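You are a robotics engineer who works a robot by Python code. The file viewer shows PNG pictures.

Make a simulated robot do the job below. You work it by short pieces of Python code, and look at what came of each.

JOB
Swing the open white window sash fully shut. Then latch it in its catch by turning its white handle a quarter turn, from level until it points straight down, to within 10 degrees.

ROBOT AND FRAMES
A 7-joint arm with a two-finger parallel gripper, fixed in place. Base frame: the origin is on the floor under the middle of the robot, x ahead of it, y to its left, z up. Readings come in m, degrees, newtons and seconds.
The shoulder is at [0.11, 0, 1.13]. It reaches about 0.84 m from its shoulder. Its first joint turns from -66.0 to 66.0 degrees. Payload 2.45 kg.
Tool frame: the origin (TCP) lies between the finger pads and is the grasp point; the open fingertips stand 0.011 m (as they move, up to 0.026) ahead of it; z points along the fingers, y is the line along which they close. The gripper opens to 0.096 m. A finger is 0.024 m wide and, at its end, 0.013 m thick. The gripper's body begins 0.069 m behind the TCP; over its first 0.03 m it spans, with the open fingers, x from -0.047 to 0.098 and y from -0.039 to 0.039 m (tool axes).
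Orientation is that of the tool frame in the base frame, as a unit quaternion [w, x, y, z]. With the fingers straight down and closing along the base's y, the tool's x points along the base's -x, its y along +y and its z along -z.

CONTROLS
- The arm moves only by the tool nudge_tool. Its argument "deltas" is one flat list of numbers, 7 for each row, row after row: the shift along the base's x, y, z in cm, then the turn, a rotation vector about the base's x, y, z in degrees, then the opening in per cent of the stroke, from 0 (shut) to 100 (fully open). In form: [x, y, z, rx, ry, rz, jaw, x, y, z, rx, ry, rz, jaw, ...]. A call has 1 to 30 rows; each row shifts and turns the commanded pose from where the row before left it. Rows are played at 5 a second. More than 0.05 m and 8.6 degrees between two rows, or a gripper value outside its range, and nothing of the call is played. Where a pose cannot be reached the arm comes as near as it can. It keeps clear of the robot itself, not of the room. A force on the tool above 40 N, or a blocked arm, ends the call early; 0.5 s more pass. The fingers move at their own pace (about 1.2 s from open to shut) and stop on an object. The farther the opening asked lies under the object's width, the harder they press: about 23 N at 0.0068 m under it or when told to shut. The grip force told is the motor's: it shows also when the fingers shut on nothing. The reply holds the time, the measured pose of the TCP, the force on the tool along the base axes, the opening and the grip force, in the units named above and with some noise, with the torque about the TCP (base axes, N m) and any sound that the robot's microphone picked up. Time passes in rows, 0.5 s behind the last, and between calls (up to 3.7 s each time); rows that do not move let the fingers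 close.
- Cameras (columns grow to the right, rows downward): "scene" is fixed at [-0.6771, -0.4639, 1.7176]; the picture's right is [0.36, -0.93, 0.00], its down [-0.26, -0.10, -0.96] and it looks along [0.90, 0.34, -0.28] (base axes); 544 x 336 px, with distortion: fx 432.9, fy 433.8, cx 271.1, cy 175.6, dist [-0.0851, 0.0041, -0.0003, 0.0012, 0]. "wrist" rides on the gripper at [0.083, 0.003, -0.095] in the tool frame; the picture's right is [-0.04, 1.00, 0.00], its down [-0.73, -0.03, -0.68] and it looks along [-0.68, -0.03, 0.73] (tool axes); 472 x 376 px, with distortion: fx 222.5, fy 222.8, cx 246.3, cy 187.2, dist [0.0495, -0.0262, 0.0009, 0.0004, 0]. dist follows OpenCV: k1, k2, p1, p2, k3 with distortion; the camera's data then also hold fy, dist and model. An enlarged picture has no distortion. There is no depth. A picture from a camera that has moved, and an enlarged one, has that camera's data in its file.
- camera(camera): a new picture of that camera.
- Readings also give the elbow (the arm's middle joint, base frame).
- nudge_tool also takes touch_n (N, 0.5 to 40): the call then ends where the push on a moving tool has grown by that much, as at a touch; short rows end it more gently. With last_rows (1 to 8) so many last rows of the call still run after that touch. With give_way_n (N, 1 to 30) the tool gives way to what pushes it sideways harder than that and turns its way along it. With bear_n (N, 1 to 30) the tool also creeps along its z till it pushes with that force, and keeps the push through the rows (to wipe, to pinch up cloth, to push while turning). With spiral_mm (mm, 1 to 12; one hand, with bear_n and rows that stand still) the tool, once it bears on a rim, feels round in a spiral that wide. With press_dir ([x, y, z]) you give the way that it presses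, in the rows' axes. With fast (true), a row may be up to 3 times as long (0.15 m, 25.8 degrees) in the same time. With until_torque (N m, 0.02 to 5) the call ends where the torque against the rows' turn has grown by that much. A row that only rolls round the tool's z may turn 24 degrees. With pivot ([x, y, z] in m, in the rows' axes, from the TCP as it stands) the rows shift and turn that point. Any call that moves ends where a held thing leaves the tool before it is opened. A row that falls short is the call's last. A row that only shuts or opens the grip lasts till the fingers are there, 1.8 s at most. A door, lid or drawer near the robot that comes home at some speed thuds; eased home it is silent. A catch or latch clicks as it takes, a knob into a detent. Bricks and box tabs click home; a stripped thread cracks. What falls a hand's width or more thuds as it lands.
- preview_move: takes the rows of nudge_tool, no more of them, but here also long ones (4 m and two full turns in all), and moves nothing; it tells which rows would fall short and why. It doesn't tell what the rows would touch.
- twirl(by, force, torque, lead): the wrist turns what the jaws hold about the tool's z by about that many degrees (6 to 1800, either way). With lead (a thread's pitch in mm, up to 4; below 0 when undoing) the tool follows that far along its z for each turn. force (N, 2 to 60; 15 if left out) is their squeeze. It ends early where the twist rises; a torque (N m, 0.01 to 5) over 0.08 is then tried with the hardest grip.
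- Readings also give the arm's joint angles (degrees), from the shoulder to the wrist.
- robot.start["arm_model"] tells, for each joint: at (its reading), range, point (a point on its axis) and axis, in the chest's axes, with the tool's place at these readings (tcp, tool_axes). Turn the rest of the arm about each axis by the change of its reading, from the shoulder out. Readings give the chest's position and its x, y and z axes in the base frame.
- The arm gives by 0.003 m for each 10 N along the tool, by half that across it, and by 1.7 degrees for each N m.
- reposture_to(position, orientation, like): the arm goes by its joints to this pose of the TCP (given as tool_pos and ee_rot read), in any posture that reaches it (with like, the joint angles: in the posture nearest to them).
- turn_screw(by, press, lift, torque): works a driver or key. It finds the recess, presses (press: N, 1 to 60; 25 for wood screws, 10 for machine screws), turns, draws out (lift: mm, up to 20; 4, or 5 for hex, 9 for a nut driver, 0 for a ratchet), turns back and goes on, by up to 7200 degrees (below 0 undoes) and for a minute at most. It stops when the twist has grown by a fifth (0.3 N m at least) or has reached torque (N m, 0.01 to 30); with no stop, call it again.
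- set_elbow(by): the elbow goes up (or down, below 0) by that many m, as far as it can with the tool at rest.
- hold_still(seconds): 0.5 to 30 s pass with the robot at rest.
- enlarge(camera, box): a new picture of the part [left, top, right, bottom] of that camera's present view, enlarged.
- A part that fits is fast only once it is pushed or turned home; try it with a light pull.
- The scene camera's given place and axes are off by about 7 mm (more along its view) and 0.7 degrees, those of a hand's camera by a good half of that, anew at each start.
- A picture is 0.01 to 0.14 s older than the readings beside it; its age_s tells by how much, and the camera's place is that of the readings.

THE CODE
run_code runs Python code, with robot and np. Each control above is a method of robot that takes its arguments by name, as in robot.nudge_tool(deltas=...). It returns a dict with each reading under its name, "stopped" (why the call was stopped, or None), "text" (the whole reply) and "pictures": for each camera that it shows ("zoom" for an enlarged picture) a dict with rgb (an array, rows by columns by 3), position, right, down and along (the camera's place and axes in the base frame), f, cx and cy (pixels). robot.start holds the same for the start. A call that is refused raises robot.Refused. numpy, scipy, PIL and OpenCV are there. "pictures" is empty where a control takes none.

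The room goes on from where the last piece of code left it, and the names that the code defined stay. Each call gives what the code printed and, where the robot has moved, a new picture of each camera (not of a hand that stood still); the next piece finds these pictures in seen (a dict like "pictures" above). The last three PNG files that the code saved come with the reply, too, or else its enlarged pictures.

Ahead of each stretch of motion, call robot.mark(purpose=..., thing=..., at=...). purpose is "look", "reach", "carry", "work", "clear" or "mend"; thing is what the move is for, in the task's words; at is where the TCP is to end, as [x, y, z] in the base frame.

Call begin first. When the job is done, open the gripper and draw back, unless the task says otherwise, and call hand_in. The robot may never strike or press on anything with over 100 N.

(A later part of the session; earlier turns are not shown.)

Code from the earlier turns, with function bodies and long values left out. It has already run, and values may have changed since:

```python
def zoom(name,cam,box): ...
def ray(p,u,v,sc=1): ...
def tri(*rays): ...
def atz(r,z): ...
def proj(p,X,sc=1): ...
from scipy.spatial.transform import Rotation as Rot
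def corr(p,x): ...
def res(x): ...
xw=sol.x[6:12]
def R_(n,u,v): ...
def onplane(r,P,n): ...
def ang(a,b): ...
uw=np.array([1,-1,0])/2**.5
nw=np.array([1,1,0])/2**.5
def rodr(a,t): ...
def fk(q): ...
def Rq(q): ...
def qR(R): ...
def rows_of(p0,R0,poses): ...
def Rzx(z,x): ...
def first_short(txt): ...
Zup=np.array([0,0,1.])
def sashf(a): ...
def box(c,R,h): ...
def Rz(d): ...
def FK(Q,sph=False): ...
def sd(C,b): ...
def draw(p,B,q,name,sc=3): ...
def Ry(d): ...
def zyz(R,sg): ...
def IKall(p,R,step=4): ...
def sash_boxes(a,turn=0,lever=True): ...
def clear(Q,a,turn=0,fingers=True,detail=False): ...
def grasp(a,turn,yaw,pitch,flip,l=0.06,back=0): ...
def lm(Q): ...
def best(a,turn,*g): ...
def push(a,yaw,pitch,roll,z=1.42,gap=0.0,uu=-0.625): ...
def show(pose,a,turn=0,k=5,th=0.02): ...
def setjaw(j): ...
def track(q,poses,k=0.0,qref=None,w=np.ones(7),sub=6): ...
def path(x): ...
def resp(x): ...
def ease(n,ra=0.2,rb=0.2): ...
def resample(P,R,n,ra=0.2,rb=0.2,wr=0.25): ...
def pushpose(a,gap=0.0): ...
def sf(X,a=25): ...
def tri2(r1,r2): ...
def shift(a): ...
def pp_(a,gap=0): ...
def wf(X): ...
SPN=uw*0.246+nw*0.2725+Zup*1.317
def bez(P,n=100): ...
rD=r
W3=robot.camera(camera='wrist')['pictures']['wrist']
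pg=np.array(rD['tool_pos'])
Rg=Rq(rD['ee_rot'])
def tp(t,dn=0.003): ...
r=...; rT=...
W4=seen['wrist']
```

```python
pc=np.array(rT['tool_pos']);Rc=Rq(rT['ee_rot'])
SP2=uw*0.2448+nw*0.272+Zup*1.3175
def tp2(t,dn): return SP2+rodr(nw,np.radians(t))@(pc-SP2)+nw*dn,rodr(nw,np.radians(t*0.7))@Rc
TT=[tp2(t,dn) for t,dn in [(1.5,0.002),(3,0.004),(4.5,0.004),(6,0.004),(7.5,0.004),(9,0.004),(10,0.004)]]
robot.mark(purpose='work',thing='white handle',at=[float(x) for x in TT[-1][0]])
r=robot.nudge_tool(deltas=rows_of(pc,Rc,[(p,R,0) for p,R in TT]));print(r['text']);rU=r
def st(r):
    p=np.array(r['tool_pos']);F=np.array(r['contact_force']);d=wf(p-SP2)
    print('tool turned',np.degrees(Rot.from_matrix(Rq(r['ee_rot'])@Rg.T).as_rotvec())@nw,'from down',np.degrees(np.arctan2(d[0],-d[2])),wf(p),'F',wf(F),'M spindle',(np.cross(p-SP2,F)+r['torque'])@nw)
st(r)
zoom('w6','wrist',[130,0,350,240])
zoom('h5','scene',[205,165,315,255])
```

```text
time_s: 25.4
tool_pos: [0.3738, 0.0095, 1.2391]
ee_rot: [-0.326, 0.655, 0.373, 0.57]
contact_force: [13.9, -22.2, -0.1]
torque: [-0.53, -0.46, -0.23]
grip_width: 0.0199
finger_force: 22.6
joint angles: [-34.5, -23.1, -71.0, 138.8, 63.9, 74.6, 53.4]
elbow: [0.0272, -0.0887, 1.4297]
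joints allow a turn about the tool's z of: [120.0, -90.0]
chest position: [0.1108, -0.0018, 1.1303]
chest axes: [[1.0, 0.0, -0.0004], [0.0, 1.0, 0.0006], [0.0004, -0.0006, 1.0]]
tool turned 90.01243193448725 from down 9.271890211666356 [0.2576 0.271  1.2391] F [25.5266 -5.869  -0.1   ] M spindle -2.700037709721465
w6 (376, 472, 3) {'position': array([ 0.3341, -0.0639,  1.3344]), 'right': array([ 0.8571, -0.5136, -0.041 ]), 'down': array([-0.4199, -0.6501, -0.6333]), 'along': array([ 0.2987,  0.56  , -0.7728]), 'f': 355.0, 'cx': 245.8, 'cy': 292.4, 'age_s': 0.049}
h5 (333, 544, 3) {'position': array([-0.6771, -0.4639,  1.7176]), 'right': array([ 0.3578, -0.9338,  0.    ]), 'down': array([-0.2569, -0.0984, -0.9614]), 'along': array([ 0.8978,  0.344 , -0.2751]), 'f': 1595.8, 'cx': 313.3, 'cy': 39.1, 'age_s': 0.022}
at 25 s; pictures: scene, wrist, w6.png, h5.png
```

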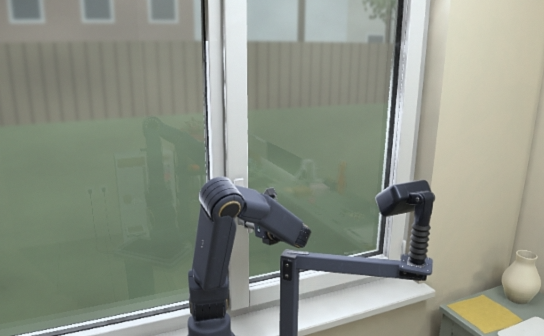

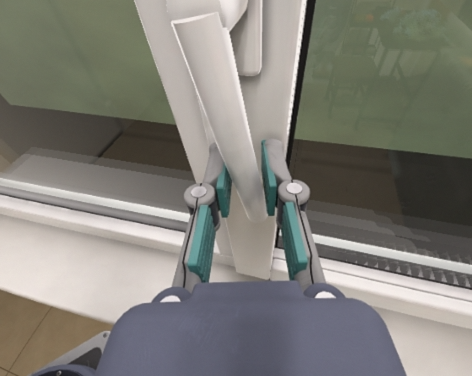

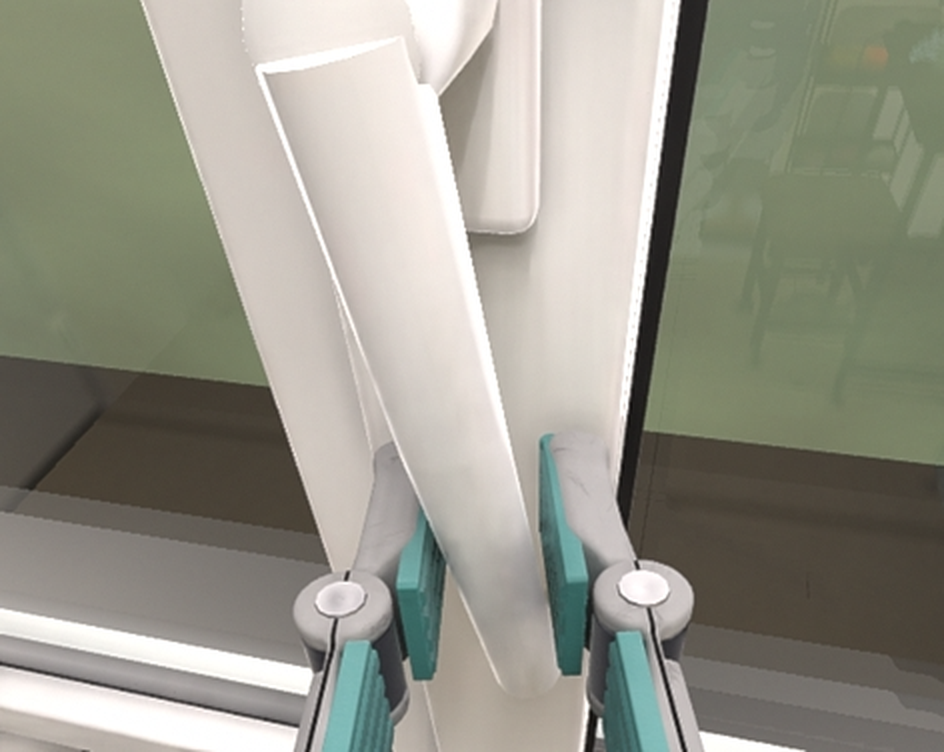

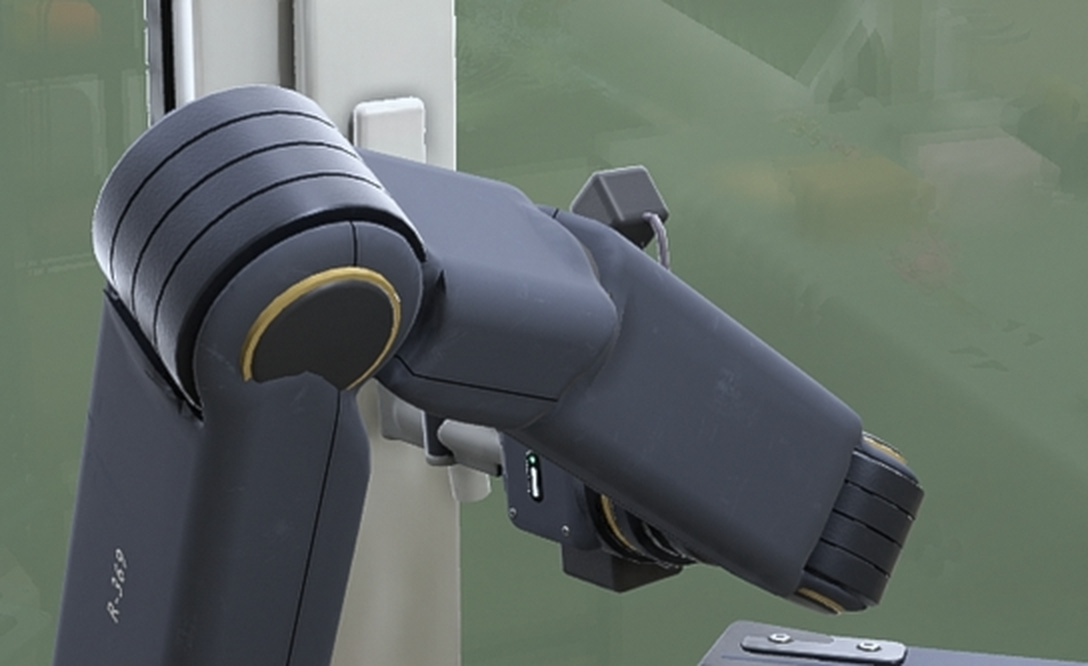

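```python
cur=TT[-1]
TT=[(tp2(t,dn)[0],cur[1]) for t,dn in [(11.2,0.005),(12.4,0.006),(13.5,0.007)]]
r=robot.nudge_tool(deltas=rows_of(*cur,[(p,R,0) for p,R in TT]));print(r['text']);rU=r;st(r);cur=TT[-1]
zoom('h6','scene',[205,165,315,255])
```

```text
time_s: 26.2
tool_pos: [0.3719, 0.0116, 1.238]
ee_rot: [-0.329, 0.656, 0.371, 0.569]
contact_force: [13.9, -27.5, -1.0]
torque: [-0.38, -0.45, -0.12]
grip_width: 0.0195
finger_force: 22.6
joint angles: [-33.7, -23.5, -70.0, 139.3, 64.0, 74.2, 53.8]
elbow: [0.0278, -0.0898, 1.4301]
joints allow a turn about the tool's z of: [120.0, -90.0]
chest position: [0.1108, -0.002, 1.1303]
chest axes: [[1.0, 0.0, -0.0004], [0.0, 1.0, 0.0008], [0.0004, -0.0008, 1.0]]
tool turned 90.44963231921989 from down 7.148484392455485 [0.2548 0.2712 1.238 ] F [29.2742 -9.6167 -1.    ] M spindle -2.9042286040426024
h6 (333, 544, 3) {'position': array([-0.6771, -0.4639,  1.7176]), 'right': array([ 0.3578, -0.9338,  0.    ]), 'down': array([-0.2569, -0.0984, -0.9614]), 'along': array([ 0.8978,  0.344 , -0.2751]), 'f': 1595.8, 'cx': 313.3, 'cy': 39.1, 'age_s': 0.037}
at 26 s; pictures: scene, wrist, h6.png
```

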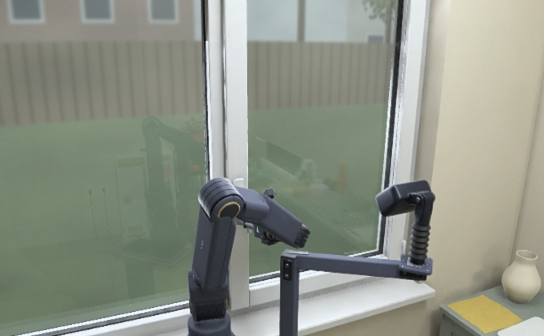

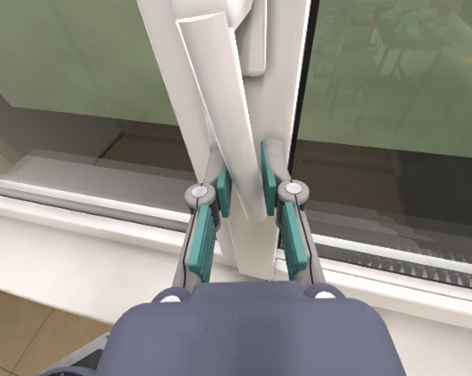

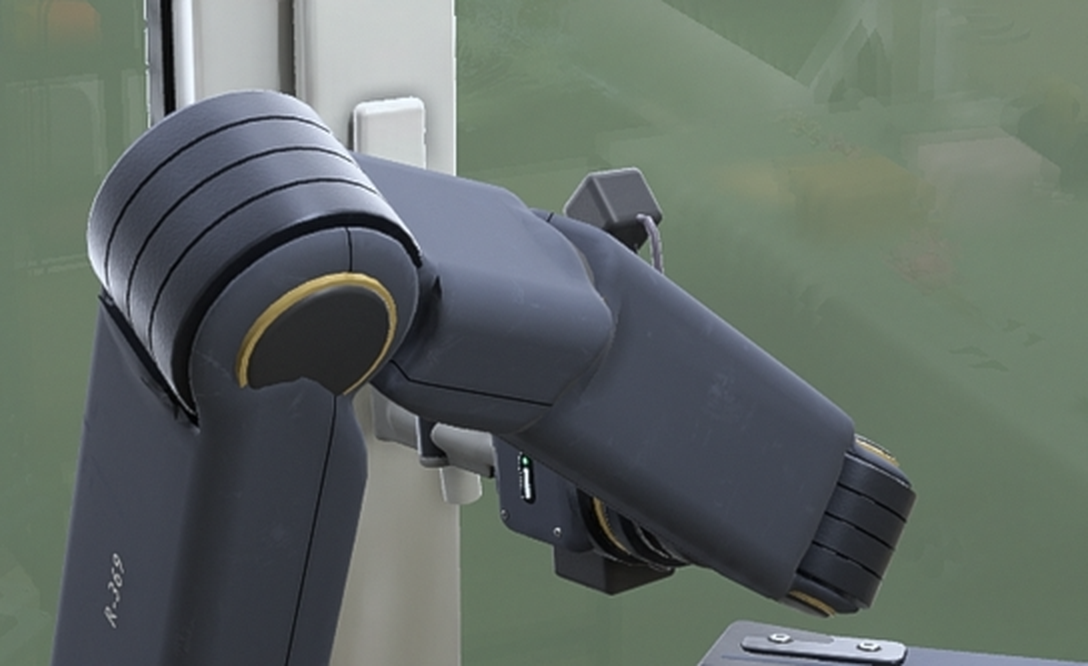

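```python
TT=[(cur[0]-uw*d-Zup*0.0007*(d/0.0105),cur[1]) for d in (0.002,0.0043,0.0066,0.0088,0.0105)]
r=robot.nudge_tool(deltas=rows_of(*cur,[(p,R,0) for p,R in TT]));print(r['text']);rU=r;st(r);cur=TT[-1]
zoom('w7','wrist',[130,0,350,240])
zoom('h7','scene',[205,165,315,255])
```

```text
time_s: 27.5
tool_pos: [0.3649, 0.019, 1.2382]
ee_rot: [-0.329, 0.657, 0.37, 0.568]
contact_force: [14.8, -25.5, 0.9]
torque: [-0.33, -0.38, -0.07]
grip_width: 0.0159
finger_force: 22.8
joint angles: [-31.1, -25.3, -66.3, 141.3, 63.9, 72.4, 54.6]
elbow: [0.0112, -0.0878, 1.4266]
joints allow a turn about the tool's z of: [120.0, -90.0]
chest position: [0.1109, -0.0019, 1.1302]
chest axes: [[1.0, 0.0, -0.0005], [0.0, 1.0, 0.0007], [0.0005, -0.0007, 1.0]]
tool turned 90.5595230157029 from down -0.15300349076935046 [0.2446 0.2715 1.2382] F [28.4964 -7.566   0.9   ] M spindle -2.7616200069417873
w7 (376, 472, 3) {'position': array([ 0.3265, -0.0531,  1.3331]), 'right': array([ 0.8564, -0.5138, -0.0505]), 'down': array([-0.4257, -0.6473, -0.6324]), 'along': array([ 0.2921,  0.563 , -0.7731]), 'f': 355.0, 'cx': 245.8, 'cy': 292.4, 'age_s': 0.029}
h7 (333, 544, 3) {'position': array([-0.6771, -0.4639,  1.7176]), 'right': array([ 0.3578, -0.9338,  0.    ]), 'down': array([-0.2569, -0.0984, -0.9614]), 'along': array([ 0.8978,  0.344 , -0.2751]), 'f': 1595.8, 'cx': 313.3, 'cy': 39.1, 'age_s': 0.035}
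at 28 s; pictures: scene, wrist, w7.png, h7.png
```

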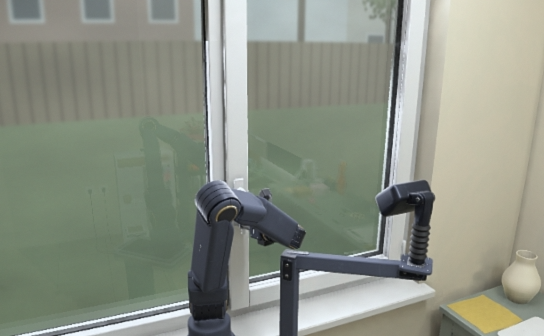

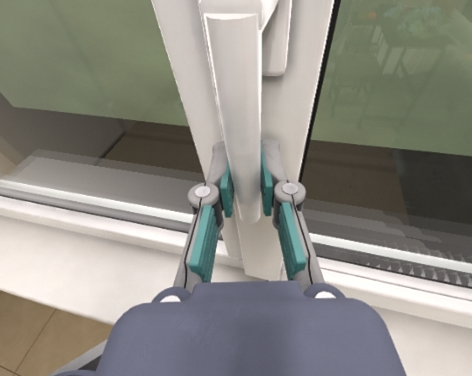

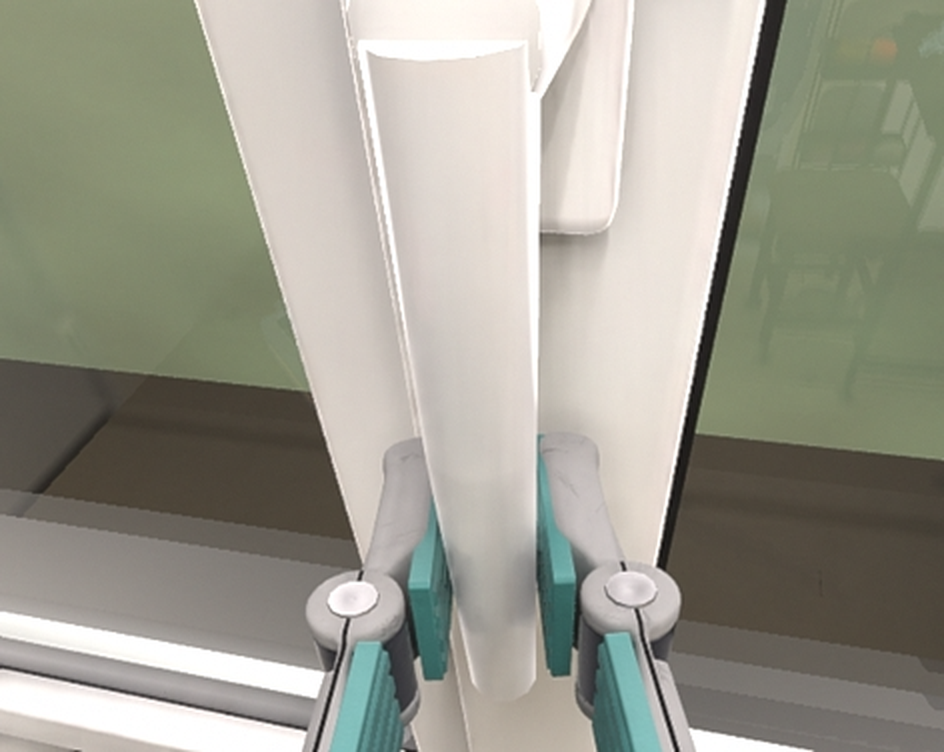

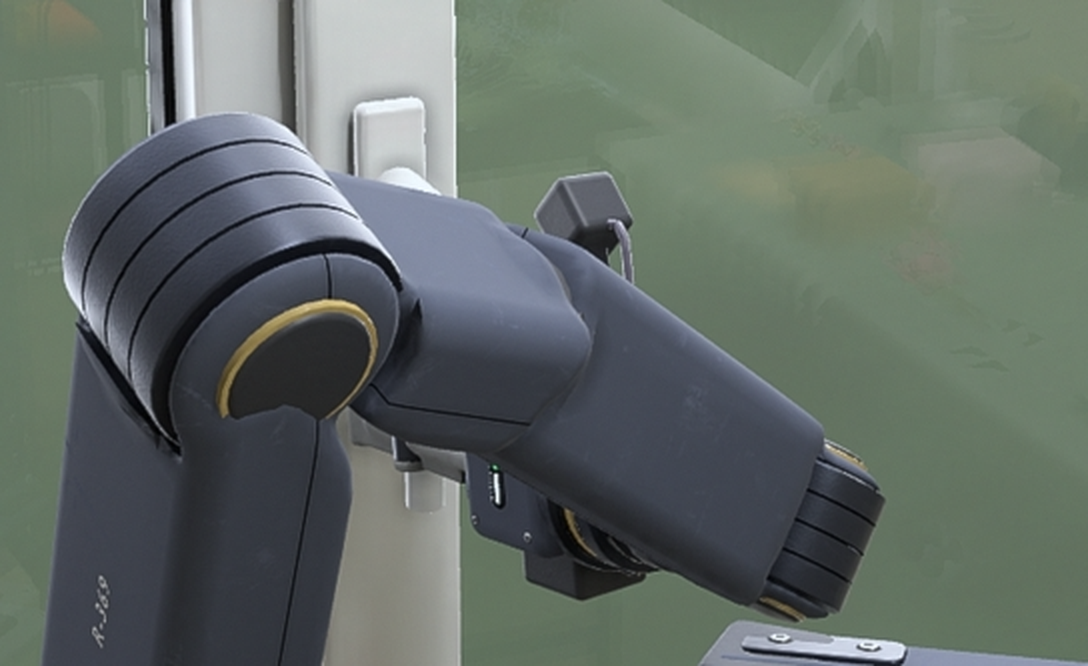

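```python
a=wf(onplane(R_('w7',445,42),nw*0.270,nw));b=wf(onplane(R_('w7',503,680),nw*0.273,nw));print(a,b,'lever from down',np.degrees(np.arctan2(b[0]-a[0],a[2]-b[2])))
TT=[(cur[0]+uw*du-nw*dn,cur[1]) for du,dn in [(0.006,0.003),(0.012,0.007),(0.0125,0.0105),(0.013,0.013)]]
robot.mark(purpose='work',thing='white handle',at=rU['tool_pos'])
r=robot.nudge_tool(deltas=rows_of(*cur,[(p,R,0) for p,R in TT]));print(r['text']);rV=r;st(r);cur=TT[-1]
zoom('h8','scene',[205,165,315,255])
```

```text
[0.2427 0.27   1.3161] [0.2427 0.273  1.1978] lever from down -0.0040867996289843216
time_s: 28.5
tool_pos: [0.3648, 0.0191, 1.2366]
ee_rot: [-0.337, 0.651, 0.38, 0.563]
contact_force: [16.7, 10.2, 1.1]
torque: [-0.28, -0.48, -0.03]
grip_width: 0.0166
finger_force: 22.5
joint angles: [-32.9, -24.1, -68.8, 140.2, 63.1, 74.8, 53.9]
elbow: [0.0202, -0.088, 1.4291]
joints allow a turn about the tool's z of: [120.0, -80.0]
chest position: [0.1097, -0.0005, 1.13]
chest axes: [[1.0, 0.0, -0.0005], [0.0, 1.0, -0.0003], [0.0005, 0.0003, 1.0]]
tool turned 90.52391676129757 from down -0.25013503020570954 [0.2444 0.2715 1.2366] F [ 4.5962 19.0212  1.1   ] M spindle -0.9088447502705304
h8 (333, 544, 3) {'position': array([-0.6771, -0.4639,  1.7176]), 'right': array([ 0.3578, -0.9338,  0.    ]), 'down': array([-0.2569, -0.0984, -0.9614]), 'along': array([ 0.8978,  0.344 , -0.2751]), 'f': 1595.8, 'cx': 313.3, 'cy': 39.1, 'age_s': 0.033}
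at 29 s; pictures: scene, wrist, h8.png
```

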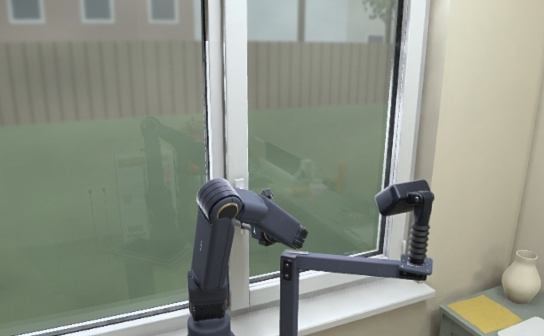

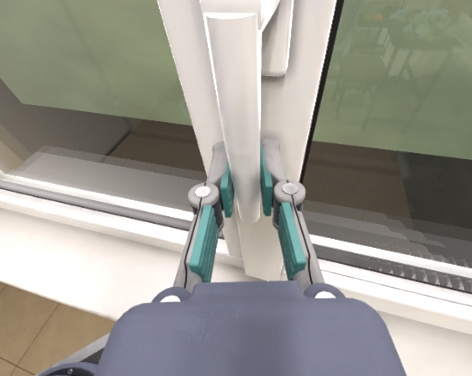

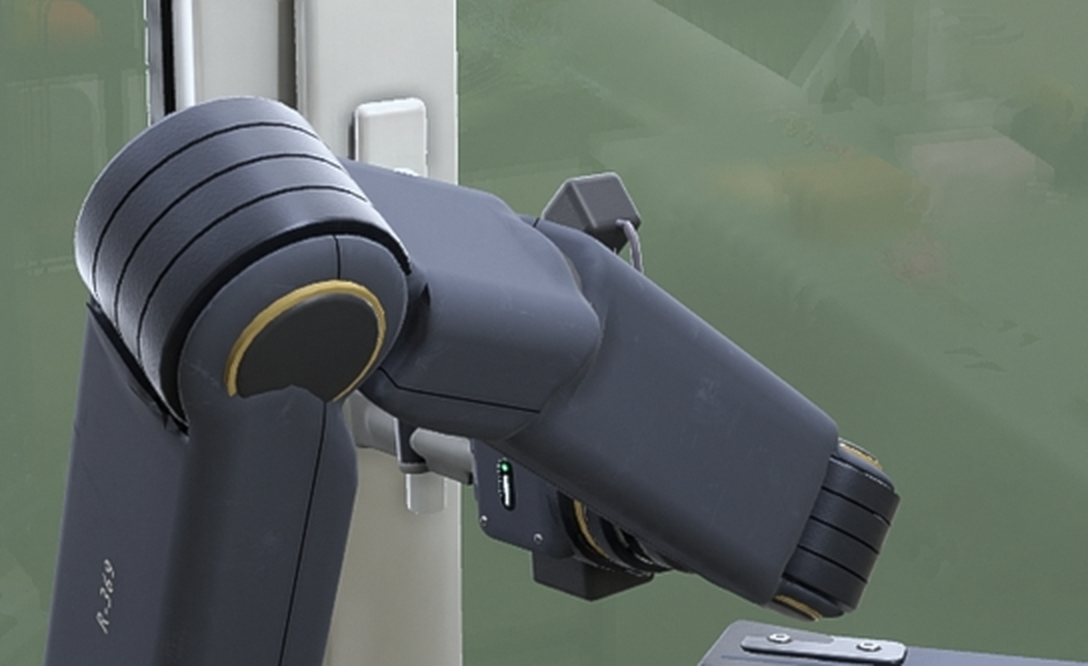

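```python
pe,Re=cur;qn=np.array(rV['joint angles'])
Pe=bez([pe,pe-Re[:,2]*0.06,pe-Re[:,2]*0.09+Zup*0.07]);E=resample(Pe,np.tile(Re,(100,1,1)),8,0.3,0.3)
setjaw(100);Q=track(qn,E)
for q in Q:
    d=clear(q,0,90,detail=True);k=min(d,key=lambda k:d[k][0]);print(np.round(q).astype(int),k,d[k].round(3),d['post'].round(3))
rowsE=[0,0,0,0,0,0,55]+rows_of(pe,Re,[(p,R,100) for p,R in E])
pv=robot.preview_move(deltas=rowsE)['text'];print(pv)
if pv.startswith('every') and clear(Q,0,90).min()>0.01:
    robot.mark(purpose='clear',thing='white handle',at=[float(x) for x in E[-1][0]])
    r=robot.nudge_tool(deltas=rowsE);print(r['text'])
    zoom('w8','wrist',[120,0,370,200])
    zoom('h9','scene',[190,150,330,330])
```

```text
[-32 -25 -71 140  61  77  54] lever [0.027] [0.058]
[-31 -26 -72 138  58  79  56] lever [0.032] [0.05]
[-29 -27 -72 136  55  82  59] post [0.04] [0.04]
[-27 -28 -72 133  54  85  62] post [0.033] [0.033]
[-25 -29 -71 130  52  87  65] post [0.03] [0.03]
[-23 -30 -69 126  52  90  69] post [0.031] [0.031]
[-22 -30 -68 124  52  92  72] post [0.034] [0.034]
[-22 -30 -68 122  52  92  73] post [0.036] [0.036]
every row is in reach
time_s: 32.5
tool_pos: [0.3164, -0.0654, 1.3196]
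ee_rot: [-0.343, 0.654, 0.373, 0.562]
contact_force: [-0.4, -0.7, 0.5]
torque: [-0.04, 0.02, -0.01]
grip_width: 0.0955
finger_force: 0.1
joint angles: [-21.3, -29.6, -67.9, 122.0, 52.4, 92.6, 73.4]
elbow: [-0.0192, -0.079, 1.4184]
joints allow a turn about the tool's z of: [110.0, -70.0]
chest position: [0.1092, -0.0008, 1.1301]
chest axes: [[1.0, 0.0, 0.0], [0.0, 1.0, 0.0], [0.0, 0.0, 1.0]]
w8 (376, 472, 3) {'position': array([ 0.2815, -0.1409,  1.414 ]), 'right': array([ 0.869 , -0.4899, -0.0691]), 'down': array([-0.4174, -0.651 , -0.634 ]), 'along': array([ 0.2656,  0.5799, -0.7702]), 'f': 425.7, 'cx': 238.4, 'cy': 351.3, 'age_s': 0.027}
h9 (333, 544, 3) {'position': array([-0.6771, -0.4639,  1.7176]), 'right': array([ 0.3578, -0.9338,  0.    ]), 'down': array([-0.2569, -0.0984, -0.9614]), 'along': array([ 0.8978,  0.344 , -0.2751]), 'f': 791.2, 'cx': 292.8, 'cy': 46.8, 'age_s': 0.033}
at 32 s; pictures: scene, wrist, w8.png, h9.png
```

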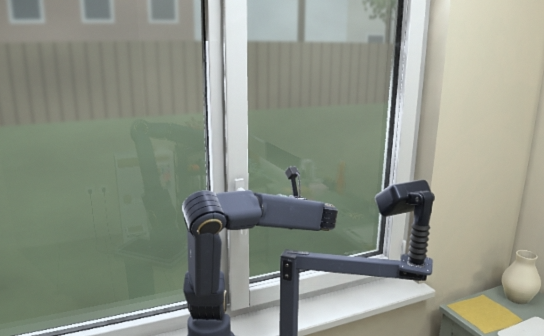

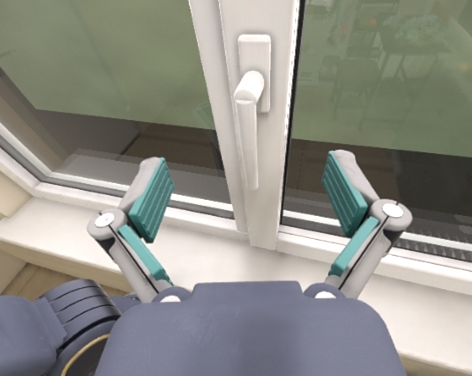

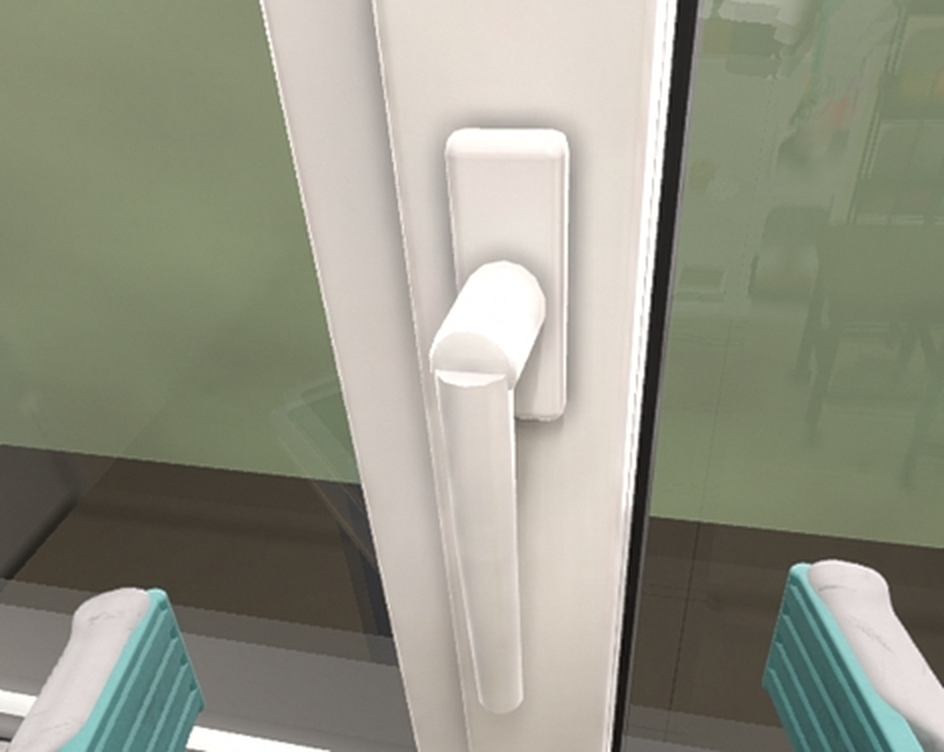

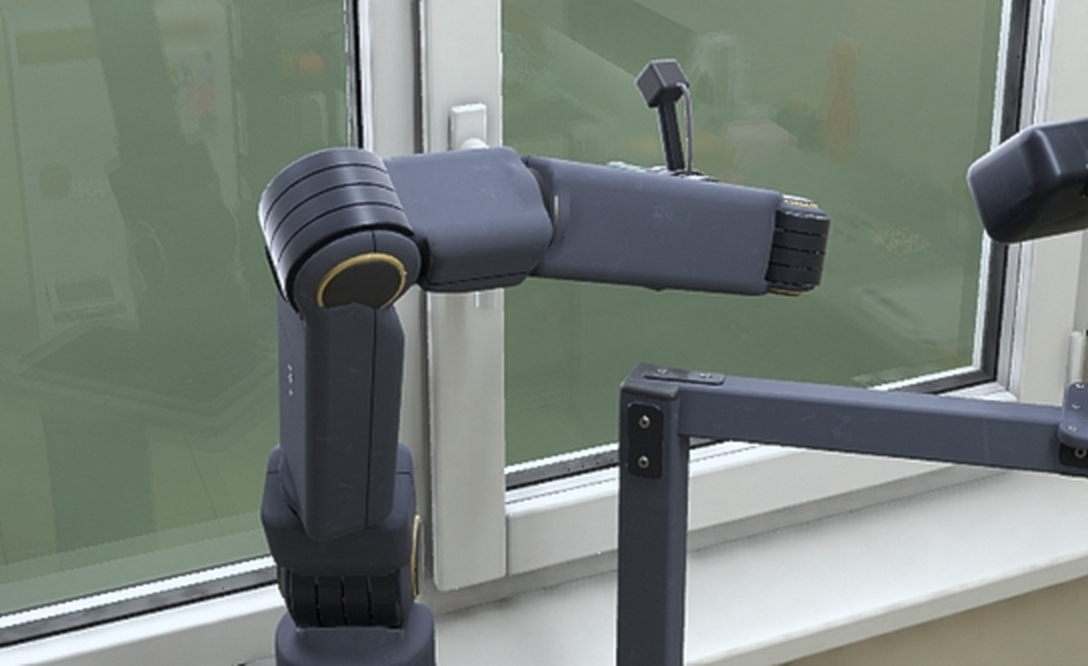

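```python
a=wf(onplane(R_('w8',471,372),nw*0.271,nw));b=wf(onplane(R_('w8',501,700),nw*0.273,nw));print(a,b,'lever from down',np.degrees(np.arctan2(b[0]-a[0],a[2]-b[2])))
print('tip',wf(tri(R_('w8',501,700),R_('h9',484,305))[0]))
```

```text
[0.241  0.271  1.3143] [0.2414 0.273  1.1944] lever from down 0.21644910823427987
tip [0.2427 0.2692 1.1991]
at 32 s; pictures: none, as the robot has not moved
```

Request:
hand_in()

```text
Handed in.
```

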